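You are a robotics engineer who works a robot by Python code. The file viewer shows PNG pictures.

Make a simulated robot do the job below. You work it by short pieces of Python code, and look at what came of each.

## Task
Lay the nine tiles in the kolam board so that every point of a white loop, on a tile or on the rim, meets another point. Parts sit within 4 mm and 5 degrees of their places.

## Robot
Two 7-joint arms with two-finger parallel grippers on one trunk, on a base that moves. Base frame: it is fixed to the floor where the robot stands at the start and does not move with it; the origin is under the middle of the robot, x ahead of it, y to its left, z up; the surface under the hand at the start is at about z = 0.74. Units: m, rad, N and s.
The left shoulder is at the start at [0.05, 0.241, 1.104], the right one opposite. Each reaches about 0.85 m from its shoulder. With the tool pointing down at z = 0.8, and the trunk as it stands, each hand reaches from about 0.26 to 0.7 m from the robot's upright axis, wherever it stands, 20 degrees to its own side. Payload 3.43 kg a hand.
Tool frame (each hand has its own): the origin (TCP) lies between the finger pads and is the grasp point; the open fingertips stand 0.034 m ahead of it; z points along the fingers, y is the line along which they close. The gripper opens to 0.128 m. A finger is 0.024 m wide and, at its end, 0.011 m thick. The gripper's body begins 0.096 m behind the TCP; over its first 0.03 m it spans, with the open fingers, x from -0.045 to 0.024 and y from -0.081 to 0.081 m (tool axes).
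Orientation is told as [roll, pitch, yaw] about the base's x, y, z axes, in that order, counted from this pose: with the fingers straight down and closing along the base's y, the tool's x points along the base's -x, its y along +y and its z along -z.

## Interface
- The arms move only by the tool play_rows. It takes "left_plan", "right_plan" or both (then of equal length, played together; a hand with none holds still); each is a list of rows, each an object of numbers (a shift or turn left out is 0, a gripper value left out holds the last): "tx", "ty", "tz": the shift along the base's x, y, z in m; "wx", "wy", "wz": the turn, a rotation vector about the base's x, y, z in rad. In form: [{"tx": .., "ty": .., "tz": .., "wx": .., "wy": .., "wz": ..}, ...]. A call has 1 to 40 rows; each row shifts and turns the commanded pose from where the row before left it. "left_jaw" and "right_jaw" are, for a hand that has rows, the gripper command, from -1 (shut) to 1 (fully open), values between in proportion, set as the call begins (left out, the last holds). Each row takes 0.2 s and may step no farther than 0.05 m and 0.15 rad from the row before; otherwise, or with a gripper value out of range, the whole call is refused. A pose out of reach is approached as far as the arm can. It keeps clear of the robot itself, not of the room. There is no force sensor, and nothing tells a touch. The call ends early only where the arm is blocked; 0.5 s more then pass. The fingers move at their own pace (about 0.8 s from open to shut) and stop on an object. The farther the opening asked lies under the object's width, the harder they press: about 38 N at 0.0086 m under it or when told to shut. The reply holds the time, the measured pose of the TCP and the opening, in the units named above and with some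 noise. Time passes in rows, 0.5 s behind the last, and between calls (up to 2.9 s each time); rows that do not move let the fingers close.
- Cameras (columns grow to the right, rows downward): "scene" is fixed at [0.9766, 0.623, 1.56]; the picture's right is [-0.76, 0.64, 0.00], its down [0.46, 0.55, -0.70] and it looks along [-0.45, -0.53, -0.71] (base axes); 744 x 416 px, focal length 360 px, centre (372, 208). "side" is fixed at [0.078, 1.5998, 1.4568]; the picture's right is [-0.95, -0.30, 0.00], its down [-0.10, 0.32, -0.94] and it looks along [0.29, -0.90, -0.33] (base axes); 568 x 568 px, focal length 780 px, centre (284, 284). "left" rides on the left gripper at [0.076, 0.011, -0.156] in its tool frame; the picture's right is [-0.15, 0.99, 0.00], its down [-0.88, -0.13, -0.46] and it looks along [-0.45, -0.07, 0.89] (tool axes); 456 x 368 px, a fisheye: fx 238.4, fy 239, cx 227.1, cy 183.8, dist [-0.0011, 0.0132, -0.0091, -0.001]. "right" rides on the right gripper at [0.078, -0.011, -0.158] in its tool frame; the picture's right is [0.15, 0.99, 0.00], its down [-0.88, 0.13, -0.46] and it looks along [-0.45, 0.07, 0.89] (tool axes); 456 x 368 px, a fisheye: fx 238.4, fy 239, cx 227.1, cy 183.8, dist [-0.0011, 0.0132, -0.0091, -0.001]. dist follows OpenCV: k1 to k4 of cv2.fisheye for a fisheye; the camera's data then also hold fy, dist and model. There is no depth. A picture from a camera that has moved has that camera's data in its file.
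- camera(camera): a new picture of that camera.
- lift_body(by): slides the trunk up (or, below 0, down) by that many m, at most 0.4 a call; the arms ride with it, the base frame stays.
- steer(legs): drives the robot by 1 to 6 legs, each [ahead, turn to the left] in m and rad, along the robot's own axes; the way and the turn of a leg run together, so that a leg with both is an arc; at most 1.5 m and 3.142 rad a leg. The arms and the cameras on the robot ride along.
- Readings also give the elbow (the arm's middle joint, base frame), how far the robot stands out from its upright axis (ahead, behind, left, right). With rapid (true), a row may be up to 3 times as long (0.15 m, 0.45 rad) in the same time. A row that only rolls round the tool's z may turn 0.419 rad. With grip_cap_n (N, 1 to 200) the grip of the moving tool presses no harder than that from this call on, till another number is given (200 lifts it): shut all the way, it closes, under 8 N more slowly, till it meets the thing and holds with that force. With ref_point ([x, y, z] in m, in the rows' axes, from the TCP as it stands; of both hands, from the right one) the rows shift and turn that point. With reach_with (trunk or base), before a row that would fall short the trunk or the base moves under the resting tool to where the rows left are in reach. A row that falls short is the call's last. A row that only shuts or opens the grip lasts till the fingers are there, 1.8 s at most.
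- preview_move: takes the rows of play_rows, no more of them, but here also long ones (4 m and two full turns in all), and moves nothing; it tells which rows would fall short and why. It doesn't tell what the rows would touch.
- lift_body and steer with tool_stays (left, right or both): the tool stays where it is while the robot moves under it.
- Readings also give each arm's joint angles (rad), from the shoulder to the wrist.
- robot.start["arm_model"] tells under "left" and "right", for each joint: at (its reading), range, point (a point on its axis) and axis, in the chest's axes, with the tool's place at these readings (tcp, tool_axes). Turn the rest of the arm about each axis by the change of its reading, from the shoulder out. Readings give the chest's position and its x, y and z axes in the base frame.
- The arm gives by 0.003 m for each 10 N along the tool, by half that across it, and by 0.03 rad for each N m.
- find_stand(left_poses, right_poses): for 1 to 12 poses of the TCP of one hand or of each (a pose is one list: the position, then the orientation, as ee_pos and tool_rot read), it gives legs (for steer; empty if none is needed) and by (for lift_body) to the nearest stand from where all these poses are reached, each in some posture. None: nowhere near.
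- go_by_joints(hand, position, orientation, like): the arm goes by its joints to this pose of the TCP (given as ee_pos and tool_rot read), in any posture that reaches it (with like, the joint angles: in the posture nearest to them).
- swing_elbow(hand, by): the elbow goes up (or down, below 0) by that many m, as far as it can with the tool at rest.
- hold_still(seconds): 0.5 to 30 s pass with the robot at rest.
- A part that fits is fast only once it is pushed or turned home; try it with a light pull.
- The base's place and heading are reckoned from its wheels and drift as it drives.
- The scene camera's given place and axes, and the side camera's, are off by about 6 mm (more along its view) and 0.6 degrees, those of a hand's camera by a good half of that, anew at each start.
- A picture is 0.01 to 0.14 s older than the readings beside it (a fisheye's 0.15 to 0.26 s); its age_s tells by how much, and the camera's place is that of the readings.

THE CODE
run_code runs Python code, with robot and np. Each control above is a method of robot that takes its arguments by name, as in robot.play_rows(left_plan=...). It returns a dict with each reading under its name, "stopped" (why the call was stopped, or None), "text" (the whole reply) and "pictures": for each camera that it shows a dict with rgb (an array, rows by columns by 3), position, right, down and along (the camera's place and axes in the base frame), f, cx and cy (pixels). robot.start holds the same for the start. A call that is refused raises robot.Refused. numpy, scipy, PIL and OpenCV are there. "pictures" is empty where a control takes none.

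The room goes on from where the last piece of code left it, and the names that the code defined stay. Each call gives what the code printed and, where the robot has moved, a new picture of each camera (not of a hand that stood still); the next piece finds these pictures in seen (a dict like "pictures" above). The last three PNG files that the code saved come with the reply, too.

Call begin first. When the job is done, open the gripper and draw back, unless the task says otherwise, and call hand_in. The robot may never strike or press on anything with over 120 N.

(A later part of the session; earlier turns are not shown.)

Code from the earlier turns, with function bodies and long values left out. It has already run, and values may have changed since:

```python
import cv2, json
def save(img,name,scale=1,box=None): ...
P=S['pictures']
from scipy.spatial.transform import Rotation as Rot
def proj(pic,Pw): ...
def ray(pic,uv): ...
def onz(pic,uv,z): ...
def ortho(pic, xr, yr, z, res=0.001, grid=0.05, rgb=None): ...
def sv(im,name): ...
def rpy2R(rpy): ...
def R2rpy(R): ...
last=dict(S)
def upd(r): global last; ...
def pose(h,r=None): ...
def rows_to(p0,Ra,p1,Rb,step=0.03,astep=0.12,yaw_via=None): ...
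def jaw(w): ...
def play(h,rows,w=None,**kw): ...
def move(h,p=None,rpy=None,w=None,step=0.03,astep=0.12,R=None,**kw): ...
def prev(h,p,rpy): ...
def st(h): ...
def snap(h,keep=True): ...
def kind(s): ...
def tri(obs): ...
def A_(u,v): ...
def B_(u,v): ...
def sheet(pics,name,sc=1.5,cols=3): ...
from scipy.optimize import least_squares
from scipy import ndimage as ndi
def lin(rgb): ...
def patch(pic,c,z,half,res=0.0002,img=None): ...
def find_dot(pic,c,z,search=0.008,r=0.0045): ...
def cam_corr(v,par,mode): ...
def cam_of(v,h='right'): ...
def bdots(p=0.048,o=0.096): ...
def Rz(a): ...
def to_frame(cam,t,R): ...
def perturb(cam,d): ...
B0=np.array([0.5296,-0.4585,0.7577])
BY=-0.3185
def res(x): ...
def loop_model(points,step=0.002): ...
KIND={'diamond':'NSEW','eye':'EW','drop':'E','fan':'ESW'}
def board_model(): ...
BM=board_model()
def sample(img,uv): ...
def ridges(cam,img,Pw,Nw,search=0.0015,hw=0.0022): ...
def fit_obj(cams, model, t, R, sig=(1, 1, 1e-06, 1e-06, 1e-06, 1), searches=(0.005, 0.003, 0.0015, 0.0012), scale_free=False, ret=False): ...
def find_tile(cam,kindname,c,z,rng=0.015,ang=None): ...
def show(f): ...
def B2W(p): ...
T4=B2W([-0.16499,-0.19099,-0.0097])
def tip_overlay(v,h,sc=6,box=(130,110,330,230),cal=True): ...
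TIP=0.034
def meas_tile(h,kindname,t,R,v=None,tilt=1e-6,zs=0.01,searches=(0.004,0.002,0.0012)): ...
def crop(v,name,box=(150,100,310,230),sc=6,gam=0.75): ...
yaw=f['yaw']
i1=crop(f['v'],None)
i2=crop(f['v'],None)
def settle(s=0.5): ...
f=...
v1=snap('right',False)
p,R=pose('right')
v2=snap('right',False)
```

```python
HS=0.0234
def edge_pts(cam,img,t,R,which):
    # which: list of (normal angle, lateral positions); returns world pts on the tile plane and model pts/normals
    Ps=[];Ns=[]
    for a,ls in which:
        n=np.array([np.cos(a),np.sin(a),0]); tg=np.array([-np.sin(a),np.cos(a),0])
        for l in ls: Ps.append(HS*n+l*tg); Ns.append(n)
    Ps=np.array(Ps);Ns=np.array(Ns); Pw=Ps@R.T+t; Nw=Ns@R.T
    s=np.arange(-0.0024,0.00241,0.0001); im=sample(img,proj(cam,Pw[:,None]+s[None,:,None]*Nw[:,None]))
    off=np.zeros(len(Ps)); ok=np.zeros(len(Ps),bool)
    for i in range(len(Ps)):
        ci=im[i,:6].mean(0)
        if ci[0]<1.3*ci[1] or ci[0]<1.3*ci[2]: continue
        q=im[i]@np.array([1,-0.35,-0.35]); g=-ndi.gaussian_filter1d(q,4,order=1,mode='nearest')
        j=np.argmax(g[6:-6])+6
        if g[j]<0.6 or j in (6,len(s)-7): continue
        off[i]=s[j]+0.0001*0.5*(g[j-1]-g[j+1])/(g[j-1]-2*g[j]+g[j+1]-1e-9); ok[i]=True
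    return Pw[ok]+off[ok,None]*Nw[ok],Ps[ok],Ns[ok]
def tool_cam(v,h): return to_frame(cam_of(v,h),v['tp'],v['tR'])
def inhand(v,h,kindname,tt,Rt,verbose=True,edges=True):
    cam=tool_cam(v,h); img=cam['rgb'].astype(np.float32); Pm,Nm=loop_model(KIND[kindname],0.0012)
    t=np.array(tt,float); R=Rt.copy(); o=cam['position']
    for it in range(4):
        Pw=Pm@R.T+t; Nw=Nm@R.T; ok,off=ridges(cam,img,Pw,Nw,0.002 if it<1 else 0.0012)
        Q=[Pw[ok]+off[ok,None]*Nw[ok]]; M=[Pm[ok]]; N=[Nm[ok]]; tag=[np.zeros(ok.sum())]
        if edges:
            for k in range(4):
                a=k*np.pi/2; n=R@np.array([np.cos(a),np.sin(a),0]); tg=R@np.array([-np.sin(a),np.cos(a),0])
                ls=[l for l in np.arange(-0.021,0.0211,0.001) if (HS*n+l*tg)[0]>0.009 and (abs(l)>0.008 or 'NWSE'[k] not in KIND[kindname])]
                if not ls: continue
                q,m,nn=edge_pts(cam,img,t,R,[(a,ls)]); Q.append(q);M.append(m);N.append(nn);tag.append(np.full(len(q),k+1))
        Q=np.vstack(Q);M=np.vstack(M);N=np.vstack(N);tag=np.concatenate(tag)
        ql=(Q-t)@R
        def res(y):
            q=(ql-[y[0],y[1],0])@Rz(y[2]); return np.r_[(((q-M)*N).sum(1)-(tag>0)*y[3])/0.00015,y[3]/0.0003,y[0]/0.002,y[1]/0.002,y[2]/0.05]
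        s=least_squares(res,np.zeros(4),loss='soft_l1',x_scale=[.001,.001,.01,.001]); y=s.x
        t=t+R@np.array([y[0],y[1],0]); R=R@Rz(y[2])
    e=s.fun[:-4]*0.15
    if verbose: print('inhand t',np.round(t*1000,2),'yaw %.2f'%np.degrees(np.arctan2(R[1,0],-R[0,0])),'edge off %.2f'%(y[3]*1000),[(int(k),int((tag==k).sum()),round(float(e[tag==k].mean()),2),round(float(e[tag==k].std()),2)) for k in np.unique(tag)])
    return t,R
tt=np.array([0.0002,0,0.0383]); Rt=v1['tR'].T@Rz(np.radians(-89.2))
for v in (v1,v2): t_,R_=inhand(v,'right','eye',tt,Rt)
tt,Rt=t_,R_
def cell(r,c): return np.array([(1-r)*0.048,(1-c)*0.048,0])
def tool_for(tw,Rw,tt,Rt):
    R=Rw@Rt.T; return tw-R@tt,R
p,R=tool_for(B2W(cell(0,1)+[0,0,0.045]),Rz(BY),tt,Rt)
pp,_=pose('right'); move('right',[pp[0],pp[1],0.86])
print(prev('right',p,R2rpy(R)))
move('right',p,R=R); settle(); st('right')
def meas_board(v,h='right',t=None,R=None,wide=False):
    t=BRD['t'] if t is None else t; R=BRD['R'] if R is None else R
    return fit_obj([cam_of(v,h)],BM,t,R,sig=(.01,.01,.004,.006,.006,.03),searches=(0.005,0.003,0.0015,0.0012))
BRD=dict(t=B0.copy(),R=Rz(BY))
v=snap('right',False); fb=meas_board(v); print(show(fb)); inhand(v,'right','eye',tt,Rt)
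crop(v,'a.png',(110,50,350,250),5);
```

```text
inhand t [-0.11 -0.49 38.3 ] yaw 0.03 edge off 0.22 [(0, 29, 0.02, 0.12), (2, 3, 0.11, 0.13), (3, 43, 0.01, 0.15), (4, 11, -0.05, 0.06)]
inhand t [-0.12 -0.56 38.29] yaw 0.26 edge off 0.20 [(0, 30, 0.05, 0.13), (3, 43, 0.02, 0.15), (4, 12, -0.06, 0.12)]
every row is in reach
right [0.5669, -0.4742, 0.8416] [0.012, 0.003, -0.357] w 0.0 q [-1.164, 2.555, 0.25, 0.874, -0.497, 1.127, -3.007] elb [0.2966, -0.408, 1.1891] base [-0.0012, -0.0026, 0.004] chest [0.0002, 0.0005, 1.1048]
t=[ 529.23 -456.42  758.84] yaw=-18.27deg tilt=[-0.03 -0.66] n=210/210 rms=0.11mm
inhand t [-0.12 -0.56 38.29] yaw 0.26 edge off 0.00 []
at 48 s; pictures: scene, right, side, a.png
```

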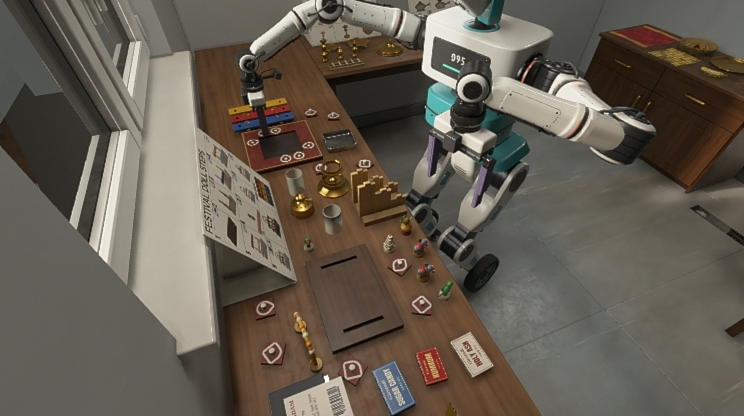

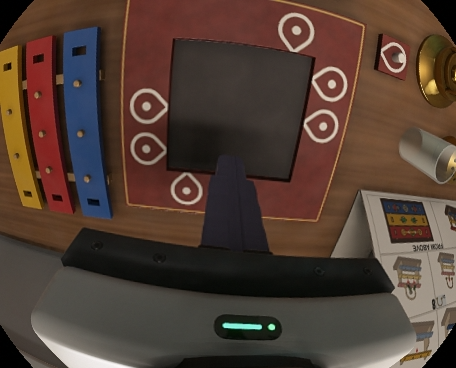

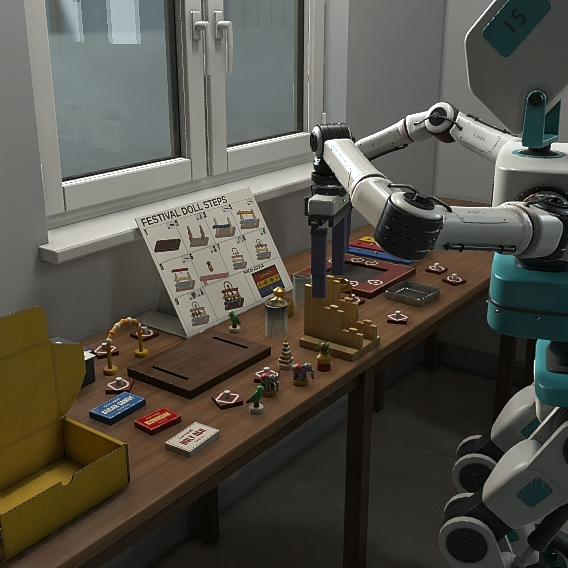

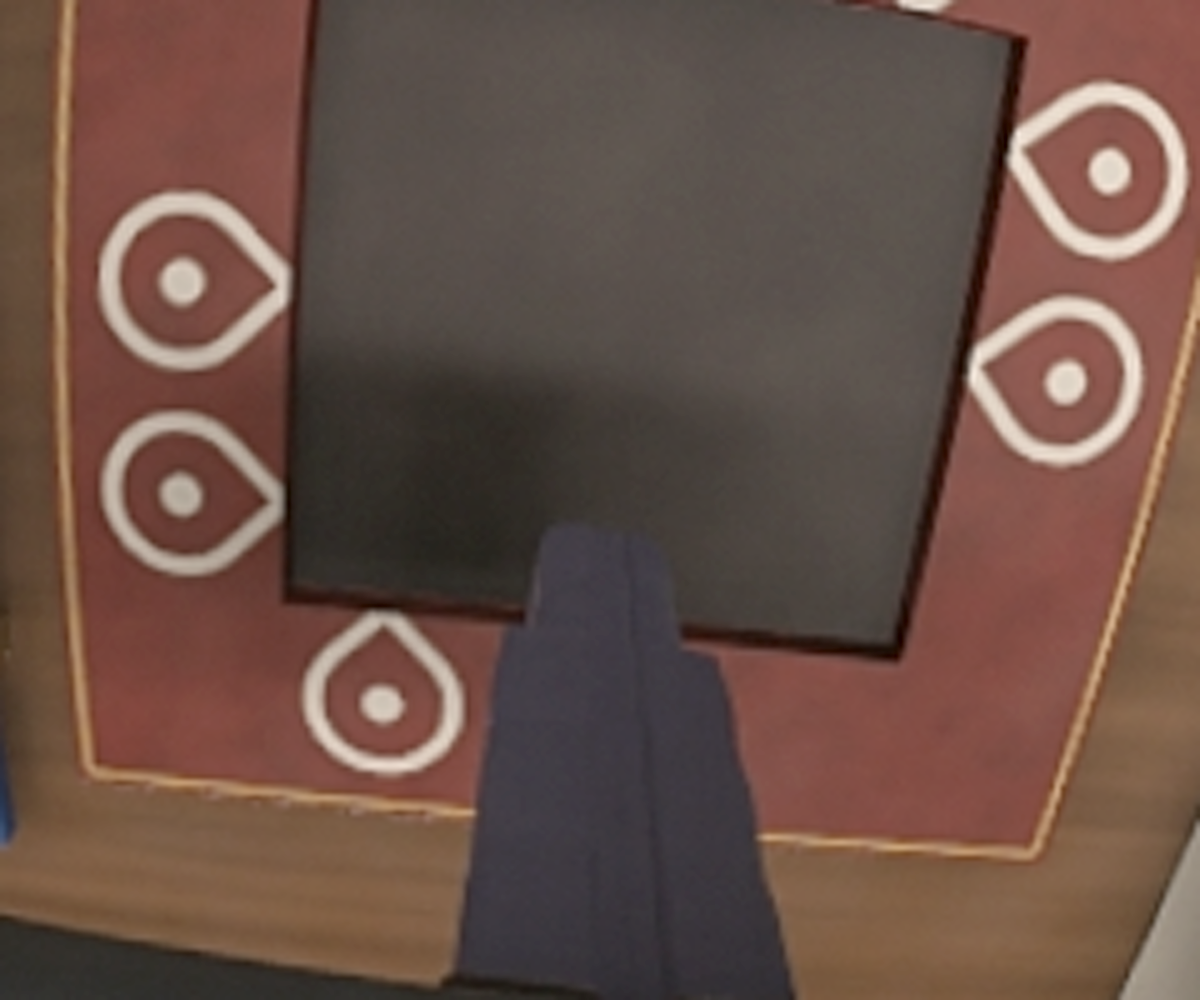

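```python
print(last['text'])
move('right',[0.50,-0.50,0.87],[0,0,-0.9],w=0.03)
move('right',[T4[0],T4[1],0.85],[0,0,-1.556]); settle(); st('right')
v=snap('right',False); c=cam_of(v)
t,a,sc_=find_tile(c,'eye',T4[:2],0.749,rng=0.03); f=meas_tile('right','eye',t,Rz(a),v=v,tilt=0.05); print(show(f))
crop(v,'a.png',(130,30,330,200),5)
save(P['side']['rgb'],'b.png',10,(380,245,480,335))
save(P['side']['rgb'],'c.png',10,(90,365,260,420))
```

```text
t: 47.6
left_ee_pos: [0.4209, 0.2514, 1.0001]
left_tool_rot: [0.006, 0.004, 0.0]
left_grip_width: 0.1281
left_joint angles: [1.803, 0.932, -1.435, 1.866, -1.337, 1.841, -2.166]
left_elbow: [0.2453, 0.4793, 1.1533]
right_ee_pos: [0.5669, -0.4742, 0.8416]
right_tool_rot: [0.012, 0.003, -0.357]
right_grip_width: 0.0
right_joint angles: [-1.164, 2.555, 0.25, 0.874, -0.497, 1.127, -3.007]
right_elbow: [0.2966, -0.408, 1.1891]
trunk travel left (down, up): [-0.275, 0.126]
robot x, y, heading: [-0.0012, -0.0026, 0.004]
stands out: [0.615, 0.28, 0.543, 0.547]
chest position: [0.0002, 0.0005, 1.1048]
chest axes: [[1.0, 0.0, 0.0], [0.0, 1.0, 0.0], [0.0, 0.0, 1.0]]
right [0.3142, -0.5905, 0.8502] [-0.004, -0.006, -1.553] w 0.0296 q [-0.211, 2.224, -0.606, 1.676, -0.787, 0.834, -1.943] elb [0.1039, -0.492, 1.2733] base [-0.0012, -0.0026, 0.004] chest [-0.0005, -0.0005, 1.1041]
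t=[ 314.48 -585.86  750.41] yaw=69.22deg tilt=[-1.01 -0.69] n=50/50 rms=0.08mm
at 51 s; pictures: scene, right, side, a.png, b.png, c.png
```

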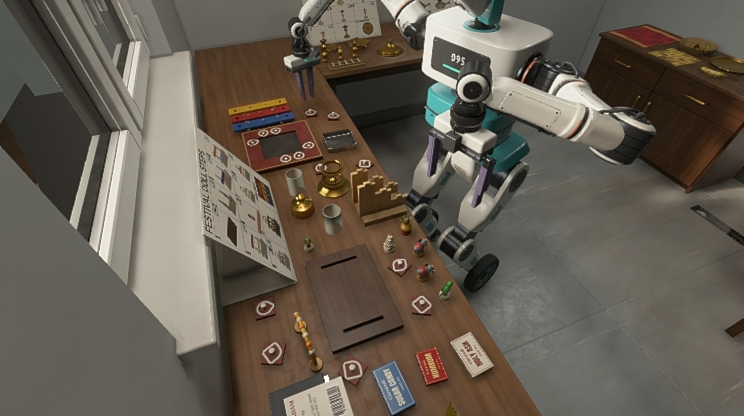

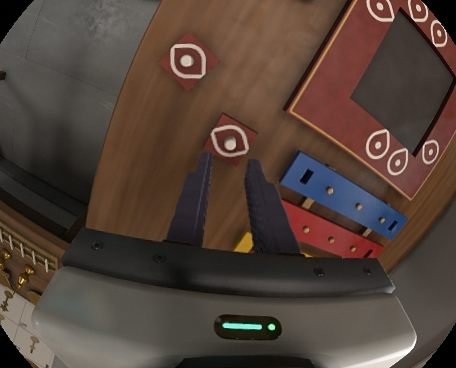

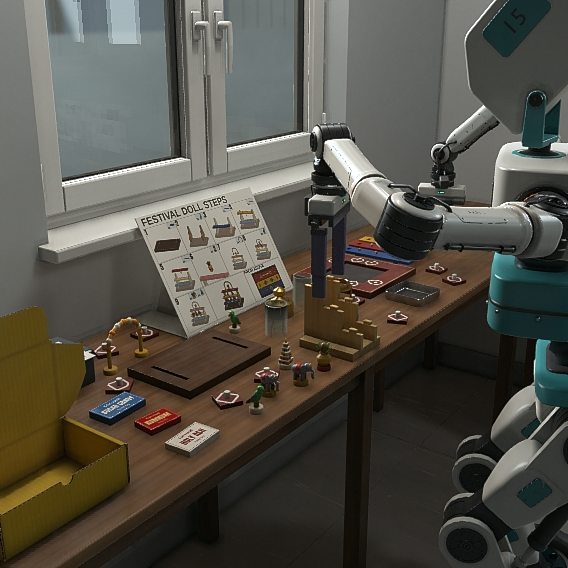

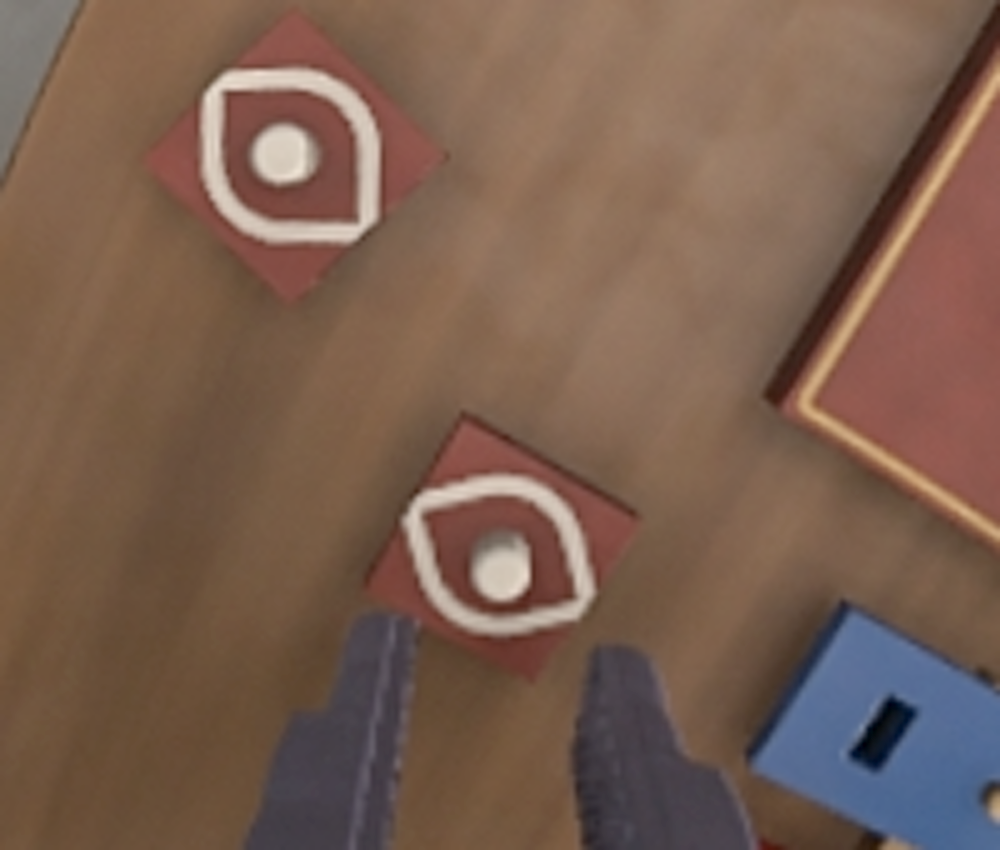

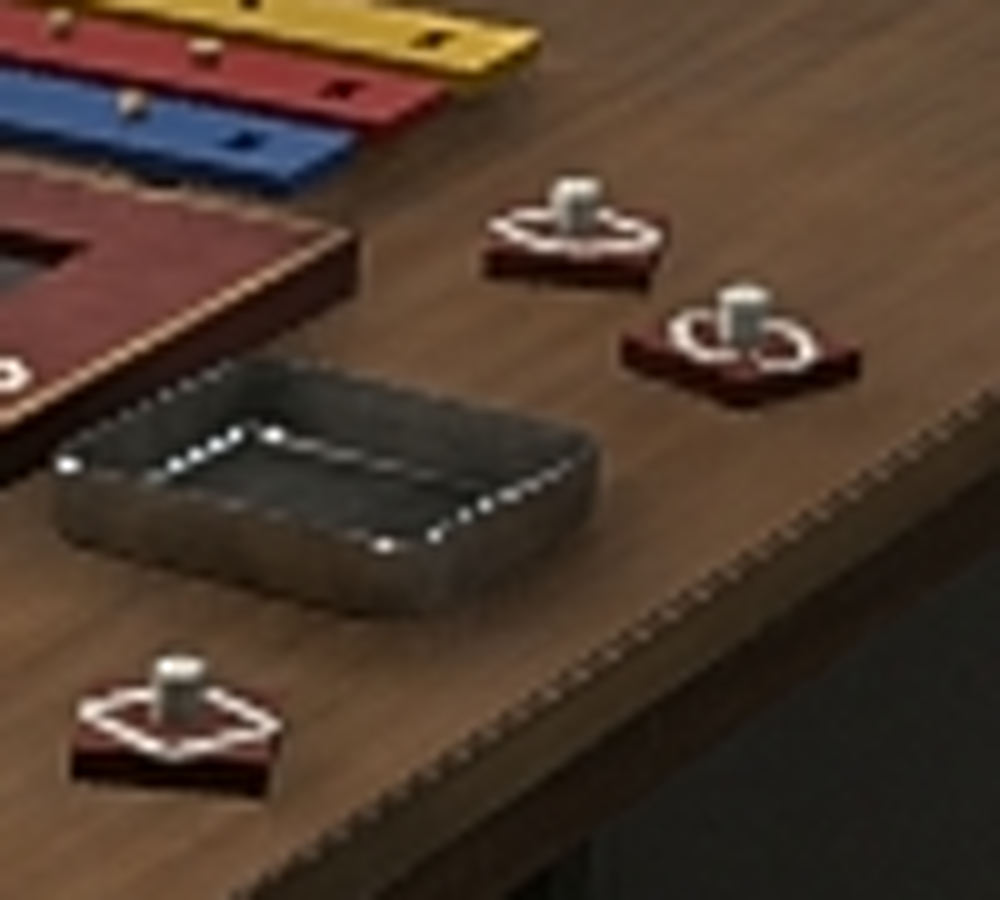

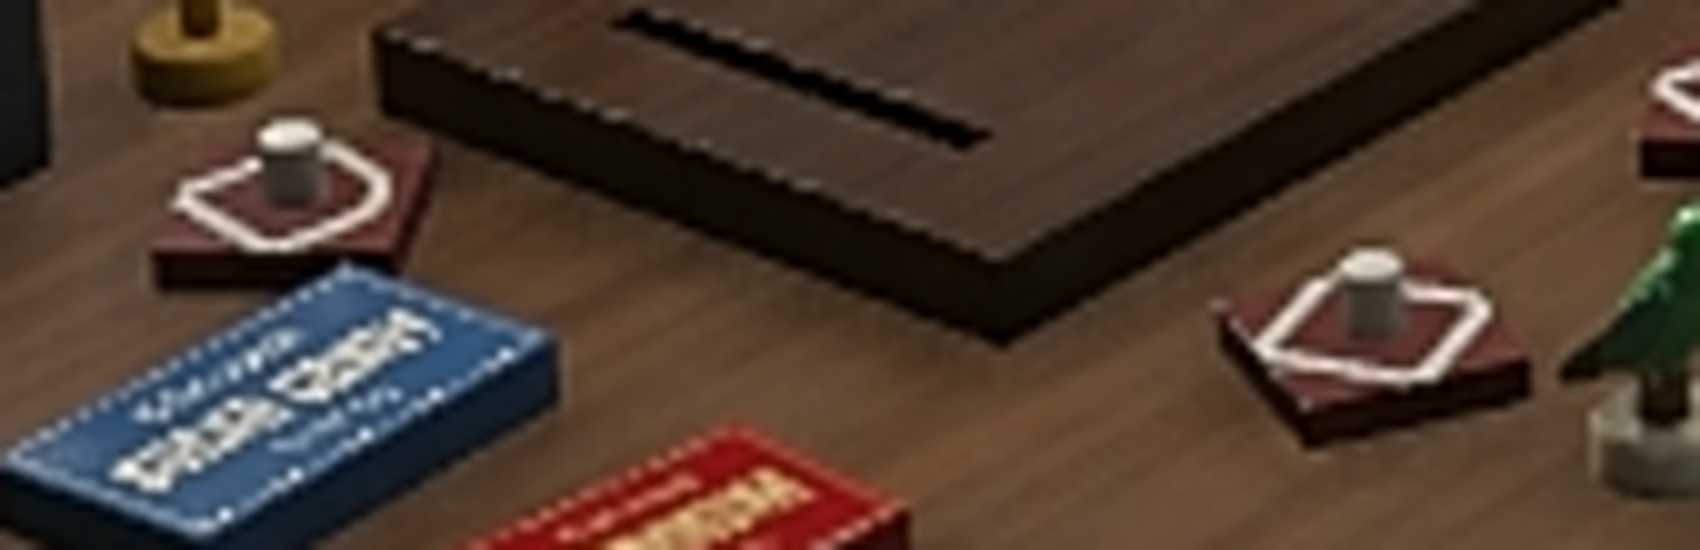

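```python
def wrap(a,per=2*np.pi): return (a+per/2)%per-per/2
def approach(h,kindname,f,yaw,gap=0.0015,Rtool=None):
    Rg=rpy2R([0,0,yaw]) if Rtool is None else Rtool
    yw=f['yaw']
    move(h,f['t']+[0,0,TIP+0.030],R=Rg,step=0.02); settle()
    f=meas_tile(h,kindname,f['t'],f['R']); print(show(f),np.round(f['tt']*1000,1)); f0=f
    move(h,f['t']+[0,0,TIP+0.007],R=Rg,step=0.008); settle()
    g=meas_tile(h,kindname,f['t'],f['R'],zs=0.001)
    if g is not None: f=g; print(show(f),np.round(f['tt']*1000,1))
    move(h,f['t']+[0,0,TIP+gap],R=Rg,step=0.004); settle()
    g=meas_tile(h,kindname,f['t'],f0['R'],zs=0.001)
    if g is not None: f=g; print(show(f),np.round(f['tt']*1000,1))
    f['R0']=f0['R']
    return f
f=meas_tile('right','eye',f['t'],Rz(f['yaw']-np.pi)); print(show(f))
f=approach('right','eye',f,f['yaw']); st('right')
play('right',[{}]*8,w=0.0,grip_cap_n=20); settle(); st('right')
p,R=pose('right'); tt=np.array([f['tt'][0],0,R[:,2]@(f['t']-p)]); Rt=R.T@f['R0']
v=snap('right',False); tt,Rt=inhand(v,'right','eye',tt,Rt); ims=[crop(v,None,(190,125,270,200),6)]
move('right',p+[0,0,0.004]); 
for k in range(5):
    settle(3); v=snap('right',False); print(last['t'],last['right_grip_width']); inhand(v,'right','eye',tt,Rt); ims.append(crop(v,None,(190,125,270,200),6))
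sv(np.vstack([np.hstack(ims[:3]),np.hstack(ims[3:])]),'a.png')
```

```text
t=[ 314.54 -586.    749.91] yaw=-110.99deg tilt=[-0. -0.] n=50/50 rms=0.09mm
t=[ 313.84 -585.11  748.68] yaw=-111.27deg tilt=[-0. -0.] n=43/50 rms=0.07mm [-0.4 -0.9 65.5]
t=[ 314.15 -584.54  748.91] yaw=-111.08deg tilt=[-0. -0.] n=34/50 rms=0.06mm [ 0.1  0.6 40.5]
t=[ 314.12 -584.97  748.68] yaw=-107.54deg tilt=[-0. -0.] n=34/50 rms=0.07mm [-0.7 -0.2 36. ]
right [0.315, -0.5844, 0.7847] [-0.012, -0.005, -1.94] w 0.0296 q [-0.452, 2.173, -0.527, 1.648, -0.757, 0.674, -1.564] elb [0.1393, -0.5003, 1.2471] base [-0.0012, -0.0026, 0.004] chest [-0.0005, -0.0005, 1.1041]
right [0.3152, -0.5843, 0.7847] [-0.008, -0.001, -1.932] w 0.0111 q [-0.463, 2.185, -0.532, 1.649, -0.73, 0.663, -1.588] elb [0.1408, -0.5007, 1.2486] base [-0.0012, -0.0026, 0.004] chest [-0.0005, -0.0005, 1.1039]
inhand t [-0.68 -0.4  36.03] yaw -0.11 edge off 0.28 [(0, 26, 0.01, 0.1), (2, 10, 0.03, 0.19), (3, 43, 0.01, 0.14), (4, 13, -0.02, 0.13)]
62.9 0.0111
inhand t [-0.68 -0.45 36.03] yaw -0.12 edge off 0.28 [(0, 26, 0.0, 0.09), (2, 10, 0.04, 0.2), (3, 43, -0.0, 0.16), (4, 13, -0.03, 0.2)]
65.9 0.0111
inhand t [-0.68 -0.44 36.03] yaw -0.07 edge off 0.29 [(0, 26, -0.0, 0.09), (2, 12, 0.03, 0.17), (3, 43, 0.01, 0.16), (4, 13, -0.03, 0.11)]
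68.9 0.0111
inhand t [-0.66 -0.47 36.03] yaw -0.08 edge off 0.27 [(0, 26, -0.01, 0.08), (2, 12, -0.0, 0.16), (3, 43, 0.02, 0.15), (4, 13, -0.07, 0.15)]
71.9 0.0111
inhand t [-0.66 -0.46 36.03] yaw -0.05 edge off 0.27 [(0, 26, -0.01, 0.09), (2, 12, 0.01, 0.18), (3, 43, 0.02, 0.14), (4, 13, -0.04, 0.11)]
74.9 0.0111
inhand t [-0.66 -0.47 36.03] yaw -0.01 edge off 0.28 [(0, 26, -0.01, 0.09), (2, 12, 0.02, 0.18), (3, 43, 0.02, 0.14), (4, 13, -0.04, 0.12)]
at 75 s; pictures: scene, right, side, a.png
```

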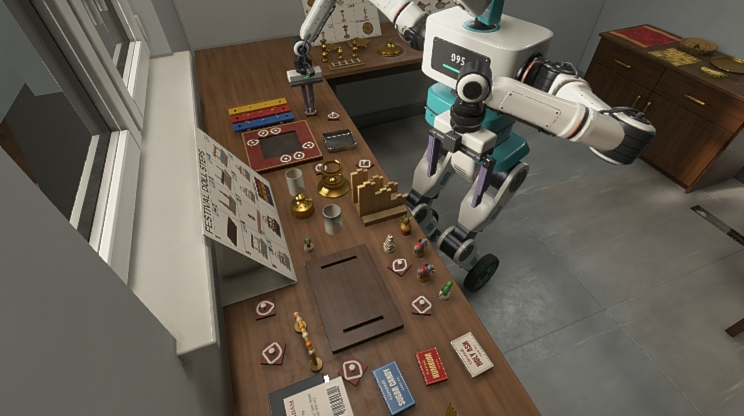

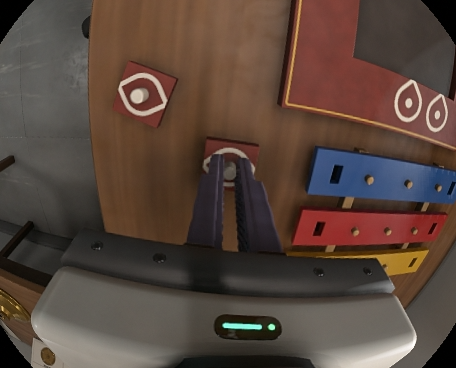

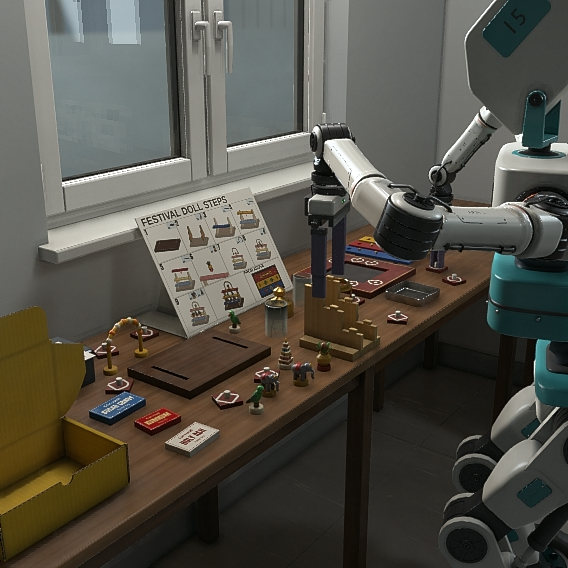

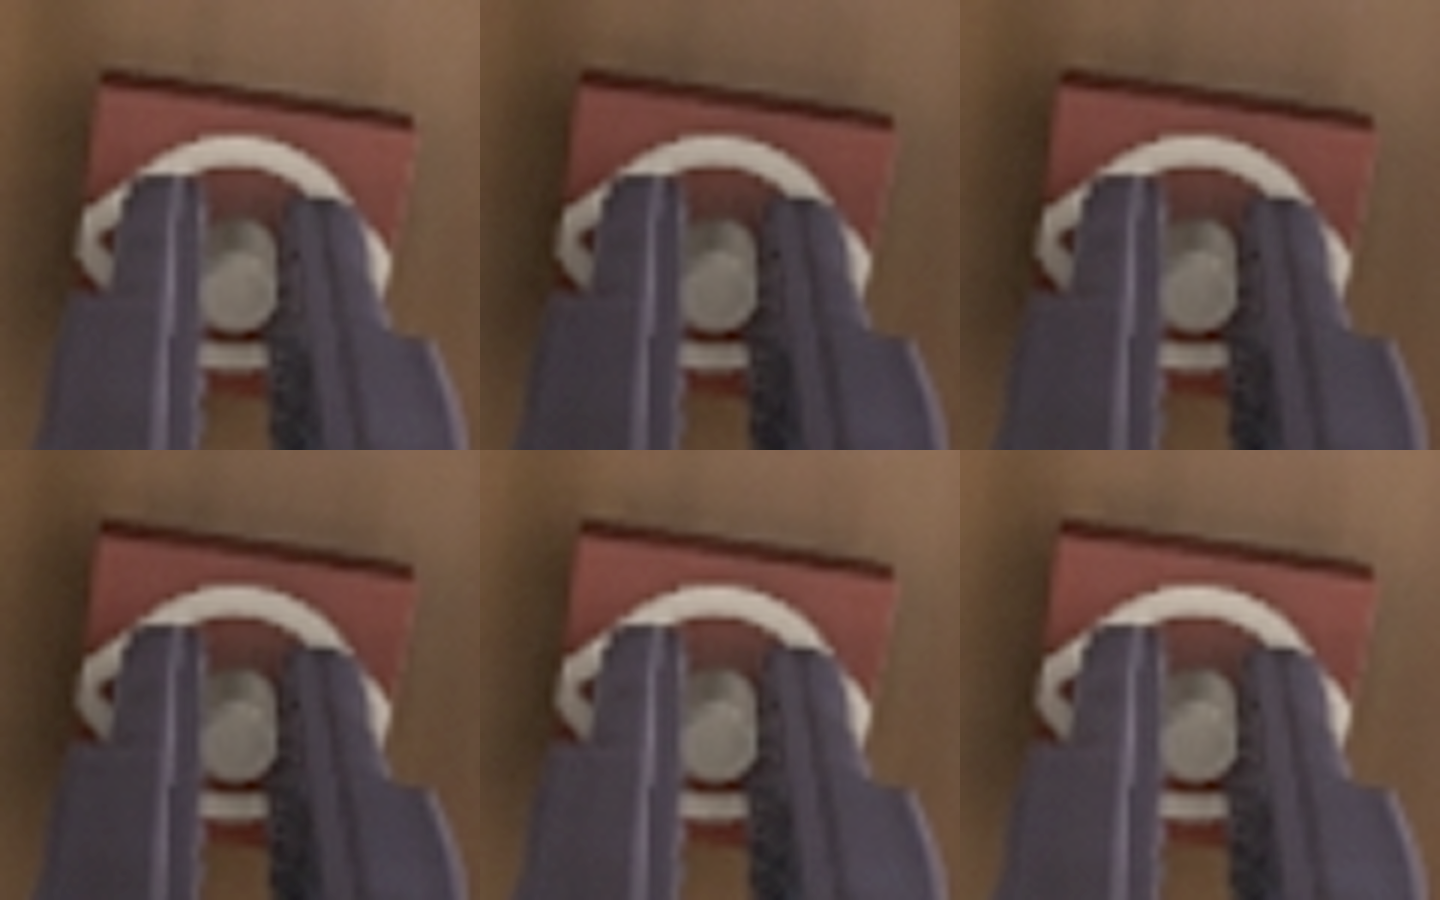

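```python
def chk(tag):
    settle(); v=snap('right',False); print(tag,last['t'],last['right_grip_width'],end=' '); inhand(v,'right','eye',tt,Rt)
chk('new call')
print(prev('right',[0.567,-0.474,0.84],[0,0,-0.5])); chk('preview')
p,R=pose('right')
move('right',p+[-0.008,-0.022,0]); chk('shift')
move('right',p); chk('back')
move('right',p,R=Rz(0.6)@R); chk('turn')
move('right',p,R=Rz(0.0)@R); chk('turn back')
st('right')
```

```text
new call 75.4 0.0111 inhand t [-0.68 -0.47 36.03] yaw -0.04 edge off 0.30 [(0, 26, 0.01, 0.08), (2, 11, 0.02, 0.11), (3, 43, 0.01, 0.17), (4, 13, -0.02, 0.11)]
every row is in reach
preview 75.9 0.0111 inhand t [-0.69 -0.44 36.03] yaw -0.05 edge off 0.31 [(0, 26, 0.0, 0.09), (2, 12, 0.06, 0.15), (3, 43, -0.01, 0.16), (4, 13, -0.01, 0.1)]
shift 77.1 0.0111 inhand t [-0.67 -0.51 36.03] yaw -0.05 edge off 0.28 [(0, 26, -0.01, 0.08), (2, 10, 0.03, 0.15), (3, 43, 0.01, 0.17), (4, 13, -0.02, 0.11)]
back 78.2 0.0111 inhand t [-0.67 -0.49 36.03] yaw -0.03 edge off 0.28 [(0, 26, -0.01, 0.08), (2, 11, 0.03, 0.2), (3, 43, 0.02, 0.15), (4, 13, -0.04, 0.13)]
turn 80.0 0.0111 inhand t [-0.64 -0.46 36.03] yaw 0.11 edge off 0.18 [(0, 28, 0.0, 0.09), (2, 13, -0.03, 0.22), (3, 43, 0.02, 0.15), (4, 12, -0.06, 0.15)]
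turn back 81.9 0.0111 inhand t [-0.68 -0.43 36.03] yaw -0.00 edge off 0.31 [(0, 26, -0.0, 0.1), (2, 8, 0.07, 0.16), (3, 43, 0.0, 0.16), (4, 13, -0.02, 0.17)]
right [0.3138, -0.5859, 0.7889] [-0.01, -0.003, -1.928] w 0.0111 q [-0.445, 2.192, -0.541, 1.655, -0.728, 0.674, -1.595] elb [0.1413, -0.5001, 1.2519] base [-0.0012, -0.0026, 0.004] chest [-0.0008, 0.0002, 1.1036]
at 82 s; pictures: scene, side
```

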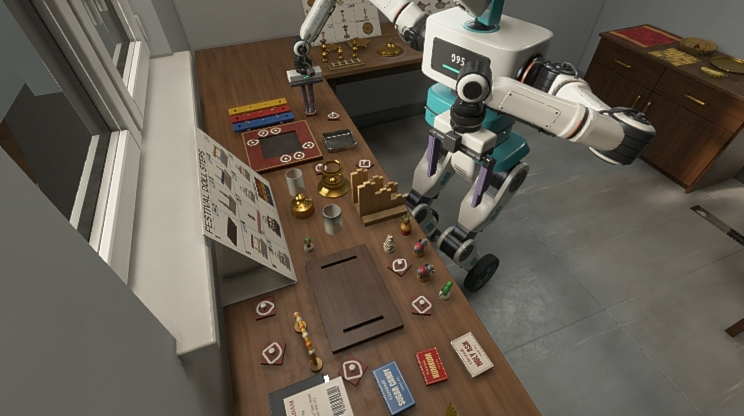

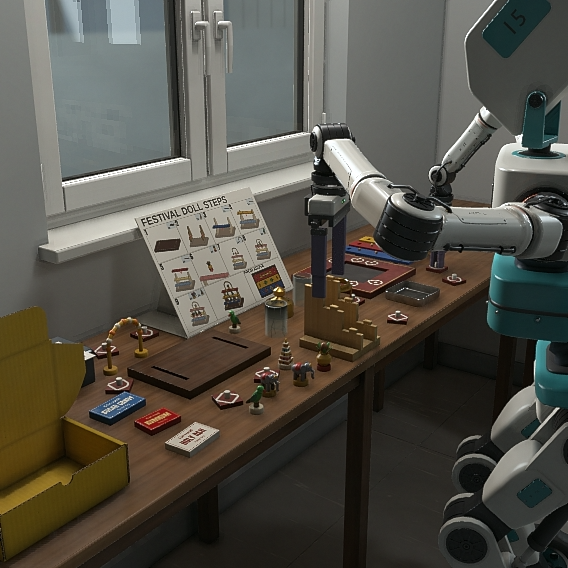

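```python
def held(h):
    w=last[h+'_grip_width']
    if w<0.008: raise RuntimeError('tile lost, width %s'%w)
def glide(h,p1,R1,dyaw=None,step=0.015,astep=0.08,**kw):
    # eased straight move; dyaw: turn about z to be used (for turns over pi)
    p0,Ra=pose(h); dp=np.array(p1)-p0
    if dyaw is None: rz=0.0
    else: rz=dyaw
    rv=Rot.from_matrix(Rz(-rz)@R1@Ra.T).as_rotvec()
    n=int(max(2,np.ceil(1.5*np.linalg.norm(dp)/step),np.ceil(1.5*(np.linalg.norm(rv)+abs(rz))/astep)))
    u=np.linspace(0,1,n+1); s=3*u**2-2*u**3; Rs=[Rz(rz*k)@Rot.from_rotvec(rv*k).as_matrix()@Ra for k in s]; rows=[]
    for i in range(n):
        d=dp*(s[i+1]-s[i]); w=Rot.from_matrix(Rs[i+1]@Rs[i].T).as_rotvec()
        rows.append(dict(tx=d[0],ty=d[1],tz=d[2],wx=w[0],wy=w[1],wz=w[2]))
    if kw.pop('preview',False):
        return robot.preview_move(**{h+'_plan':[{k:float(v) for k,v in x.items()} for x in rows[:40]]})['text']
    return play(h,rows,**kw)
p,R=pose('right')
glide('right',[p[0],p[1],0.812],R,step=0.008); held('right')
glide('right',[0.43,-0.49,0.812],rpy2R([0,0,-2.7]),step=0.02,astep=0.1); held('right'); st('right')
p,R=tool_for(B2W(cell(0,1)+[0,0,0.018]),Rz(BY+np.pi),tt,Rt)
print(glide('right',p,R,preview=True,step=0.02,astep=0.1))
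glide('right',p,R,step=0.02,astep=0.1); held('right'); settle(); st('right')
v=snap('right',False); fb=meas_board(v); print(show(fb)); inhand(v,'right','eye',tt,Rt)
crop(v,'a.png',(110,70,350,250),5);
```

```text
right [0.4299, -0.489, 0.8141] [0.005, -0.002, -2.703] w 0.0111 q [-0.731, 2.386, -0.103, 1.588, -0.7, 0.757, -0.527] elb [0.2098, -0.454, 1.2572] base [-0.0012, -0.0026, 0.004] chest [-0.0004, -0.0008, 1.1032]
right hand would fall short: row 10, 11 (row 10: joint 1, 2 at its end (1 is at the shoulder); short by 0.011 m and 0.052 rad; another posture of the arm reaches the last pose; with reach_with the robot looks for a place from which the rows are in reach)
right [0.5537, -0.4765, 0.8108] [-0.003, 0.004, 2.932] w 0.0111 q [-1.148, 2.553, 0.176, 0.977, -0.463, 1.021, -0.016] elb [0.2942, -0.4131, 1.1884] base [-0.0012, -0.0026, 0.004] chest [-0.0002, -0.0003, 1.0994]
t=[ 529.65 -456.77  757.18] yaw=-18.78deg tilt=[-0.1   0.53] n=192/210 rms=0.10mm
inhand t [-0.55 -0.55 36.03] yaw 0.06 edge off 0.34 [(0, 24, 0.0, 0.1), (2, 13, -0.07, 0.14), (3, 30, 0.17, 0.3), (4, 12, -0.09, 0.12)]
at 89 s; pictures: scene, right, side, a.png
```

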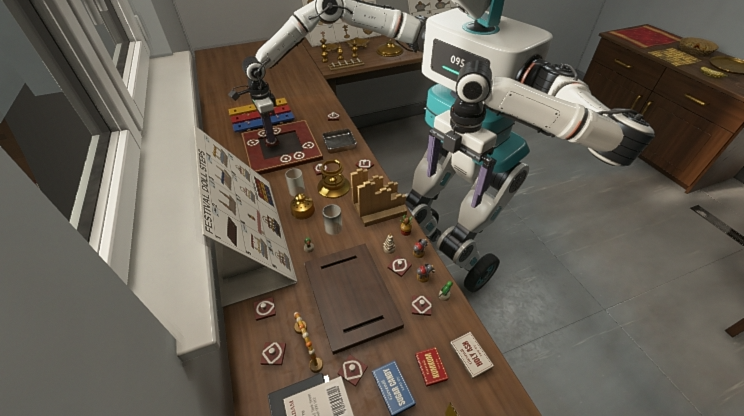

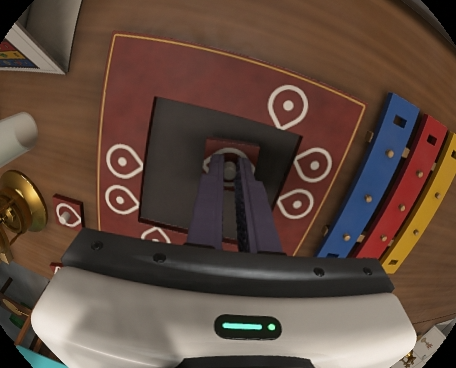

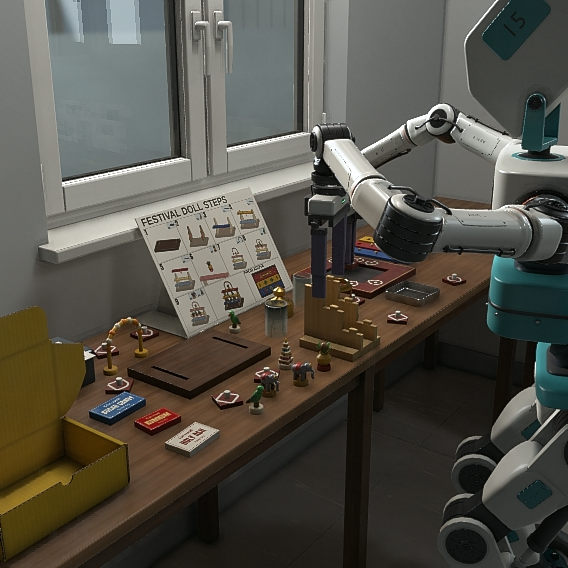

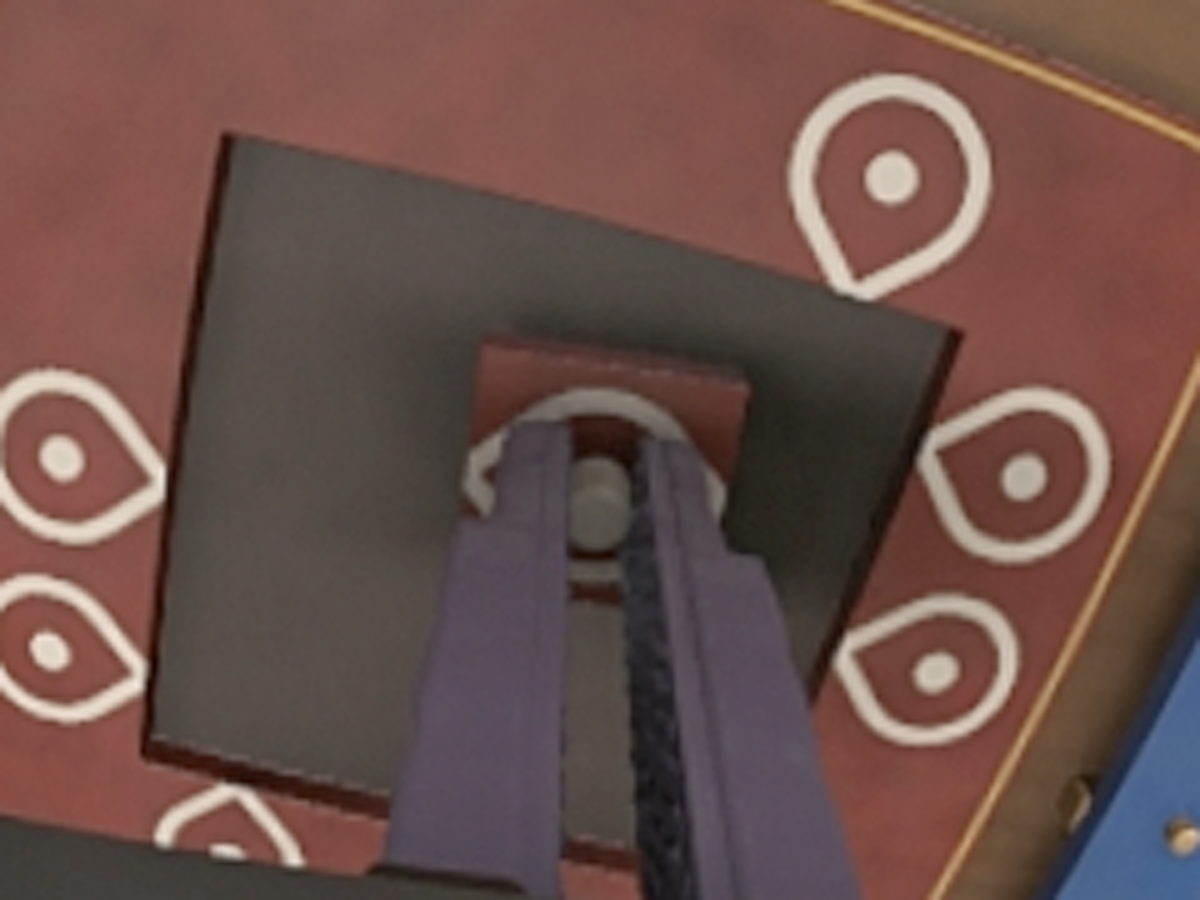

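```python
G=dict(h='right',kind='eye',tt=tt,Rt=Rt)
def look():
    h=G['h']; settle(); held(h); v=snap(h,False); fb=meas_board(v,h)
    assert fb is not None and fb['n']>60 and fb['rms']<0.3, show(fb)
    tw=v['tp']+v['tR']@G['tt']; Rw=v['tR']@G['Rt']
    tb=fb['R'].T@(tw-fb['t']); Rb=fb['R'].T@Rw
    G.update(v=v,fb=fb,tb=tb,Rb=Rb); BRD['t']=fb['t'].copy(); BRD['R']=Rz(fb['yaw'])
    print('  tile in board',np.round(tb*1000,2),'yaw %.2f'%np.degrees(np.arctan2(Rb[1,0],Rb[0,0])),'tilt',np.round(np.degrees(Rb[:2,2]),2),'| board n',fb['n'],'rms %.2f'%fb['rms'])
    return tb,Rb
def goto_b(tb,yawb,step=0.004,rot=True):
    fb=G['fb']; h=G['h']
    Rw=fb['R']@(Rz(yawb) if rot else G['Rb'])
    p,R=tool_for(fb['t']+fb['R']@np.asarray(tb,float),Rw,G['tt'],G['Rt'])
    return move(h,p,R=R,step=step,astep=0.05)
def servo(tb,yawb,n=5,tol=0.0003,atol=0.4,ztol=0.0008):
    for i in range(n):
        e=G['tb']-tb; ea=np.degrees(wrap(np.arctan2(G['Rb'][1,0],G['Rb'][0,0])-yawb)); tl=np.degrees(np.linalg.norm(G['Rb'][:2,2]))
        if np.abs(e[:2]).max()<tol and abs(e[2])<ztol and abs(ea)<atol and tl<1.0: return True
        goto_b(tb,yawb); look()
    e=G['tb']-tb; ea=np.degrees(wrap(np.arctan2(G['Rb'][1,0],G['Rb'][0,0])-yawb))
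    return bool(np.abs(e[:2]).max()<tol and abs(ea)<atol)
p,R=tool_for(B2W([-0.044,0,0.018]),Rz(BY+np.pi),tt,Rt)
glide('right',p,R); st('right'); look(); inhand(G['v'],'right','eye',tt,Rt)
print(servo(np.array([-0.045,0,0.013]),np.pi))
crop(G['v'],'a.png',(110,50,350,250),5);
```

```text
right [0.4877, -0.4461, 0.813] [-0.012, -0.006, 2.831] w 0.0111 q [-0.923, 2.375, 0.23, 1.424, -0.822, 0.915, 0.377] elb [0.2407, -0.454, 1.2223] base [-0.0012, -0.0026, 0.004] chest [0.0002, 0.0004, 1.0999]
  tile in board [-42.94  -1.08  18.72] yaw -179.57 tilt [ 0.52 -0.75] | board n 210 rms 0.10
inhand t [-0.6  -0.63 36.04] yaw -0.18 edge off 0.37 [(0, 24, 0.02, 0.13), (2, 12, -0.11, 0.15), (3, 20, 0.41, 0.5), (4, 13, -0.08, 0.1)]
  tile in board [-44.57  -0.08  13.47] yaw 179.95 tilt [-0.21  0.07] | board n 202 rms 0.09
  tile in board [-44.57  -0.14  12.27] yaw 179.94 tilt [-0.19  0.03] | board n 201 rms 0.09
  tile in board [-45.57   0.31  13.15] yaw 179.96 tilt [ 0.29 -0.16] | board n 200 rms 0.09
  tile in board [-44.55  -0.2   12.79] yaw 179.93 tilt [-0.19  0.03] | board n 202 rms 0.10
  tile in board [-45.43   0.26  13.76] yaw 179.95 tilt [-0.18  0.03] | board n 201 rms 0.10
False
at 96 s; pictures: scene, right, side, a.png
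```

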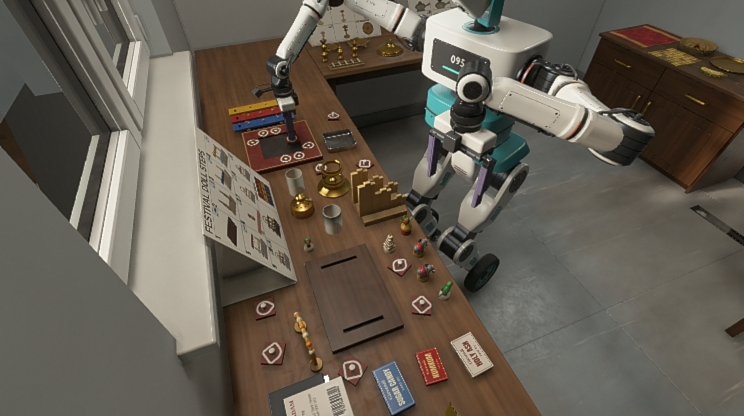

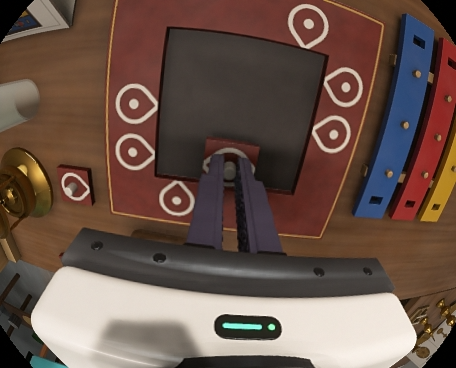

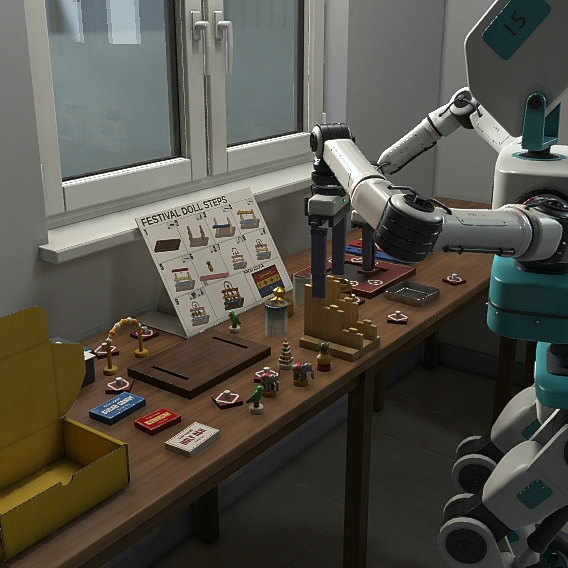

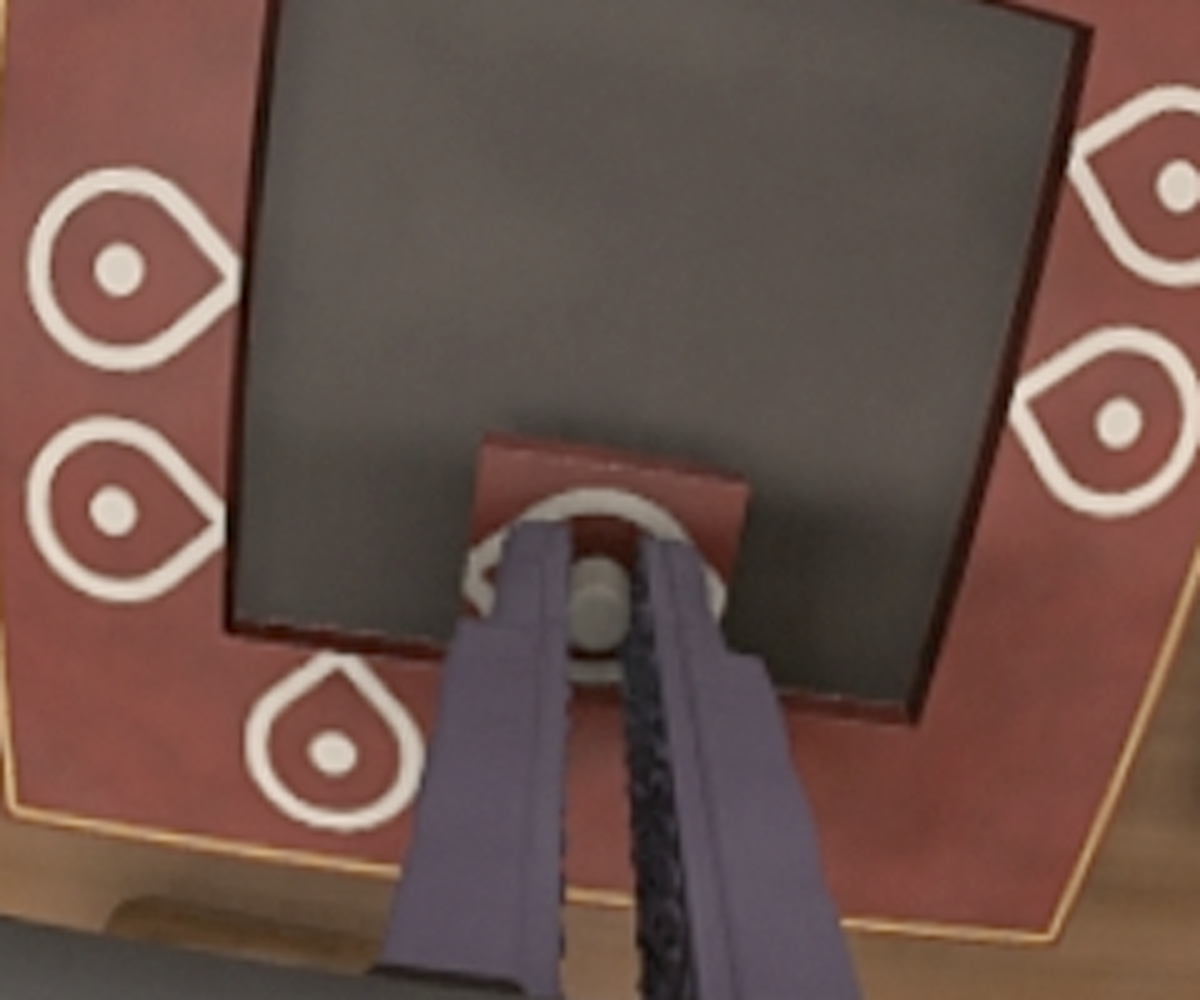

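```python
goto_b([-0.0455,0,0.003],np.pi); look()
goto_b([-0.048,0,0.002],np.pi,step=0.002); look()
goto_b([-0.0484,0,0.0],np.pi,step=0.002); look(); st('right')
inhand(G['v'],'right','eye',tt,Rt)
crop(G['v'],'a.png',(150,100,310,230),6);
```

```text
tile in board [-45.92  -0.59   2.21] yaw 179.95 tilt [ 0.28 -0.18] | board n 199 rms 0.09
  tile in board [-48.2    0.48   1.99] yaw 179.94 tilt [-0.17 -0.  ] | board n 197 rms 0.09
  tile in board [-48.26   0.4    0.05] yaw 179.94 tilt [-0.19 -0.  ] | board n 197 rms 0.10
right [0.4848, -0.4423, 0.7941] [0.001, 0.007, 2.823] w 0.0111 q [-0.948, 2.389, 0.211, 1.457, -0.843, 0.846, 0.421] elb [0.2473, -0.4532, 1.2182] base [-0.0012, -0.0026, 0.004] chest [0.0001, 0.0005, 1.0999]
inhand t [-0.56 -0.72 36.04] yaw -0.16 edge off 0.35 [(0, 23, -0.0, 0.12), (2, 12, -0.1, 0.12), (3, 42, 0.09, 0.22), (4, 13, -0.09, 0.15)]
at 100 s; pictures: scene, right, side, a.png
```

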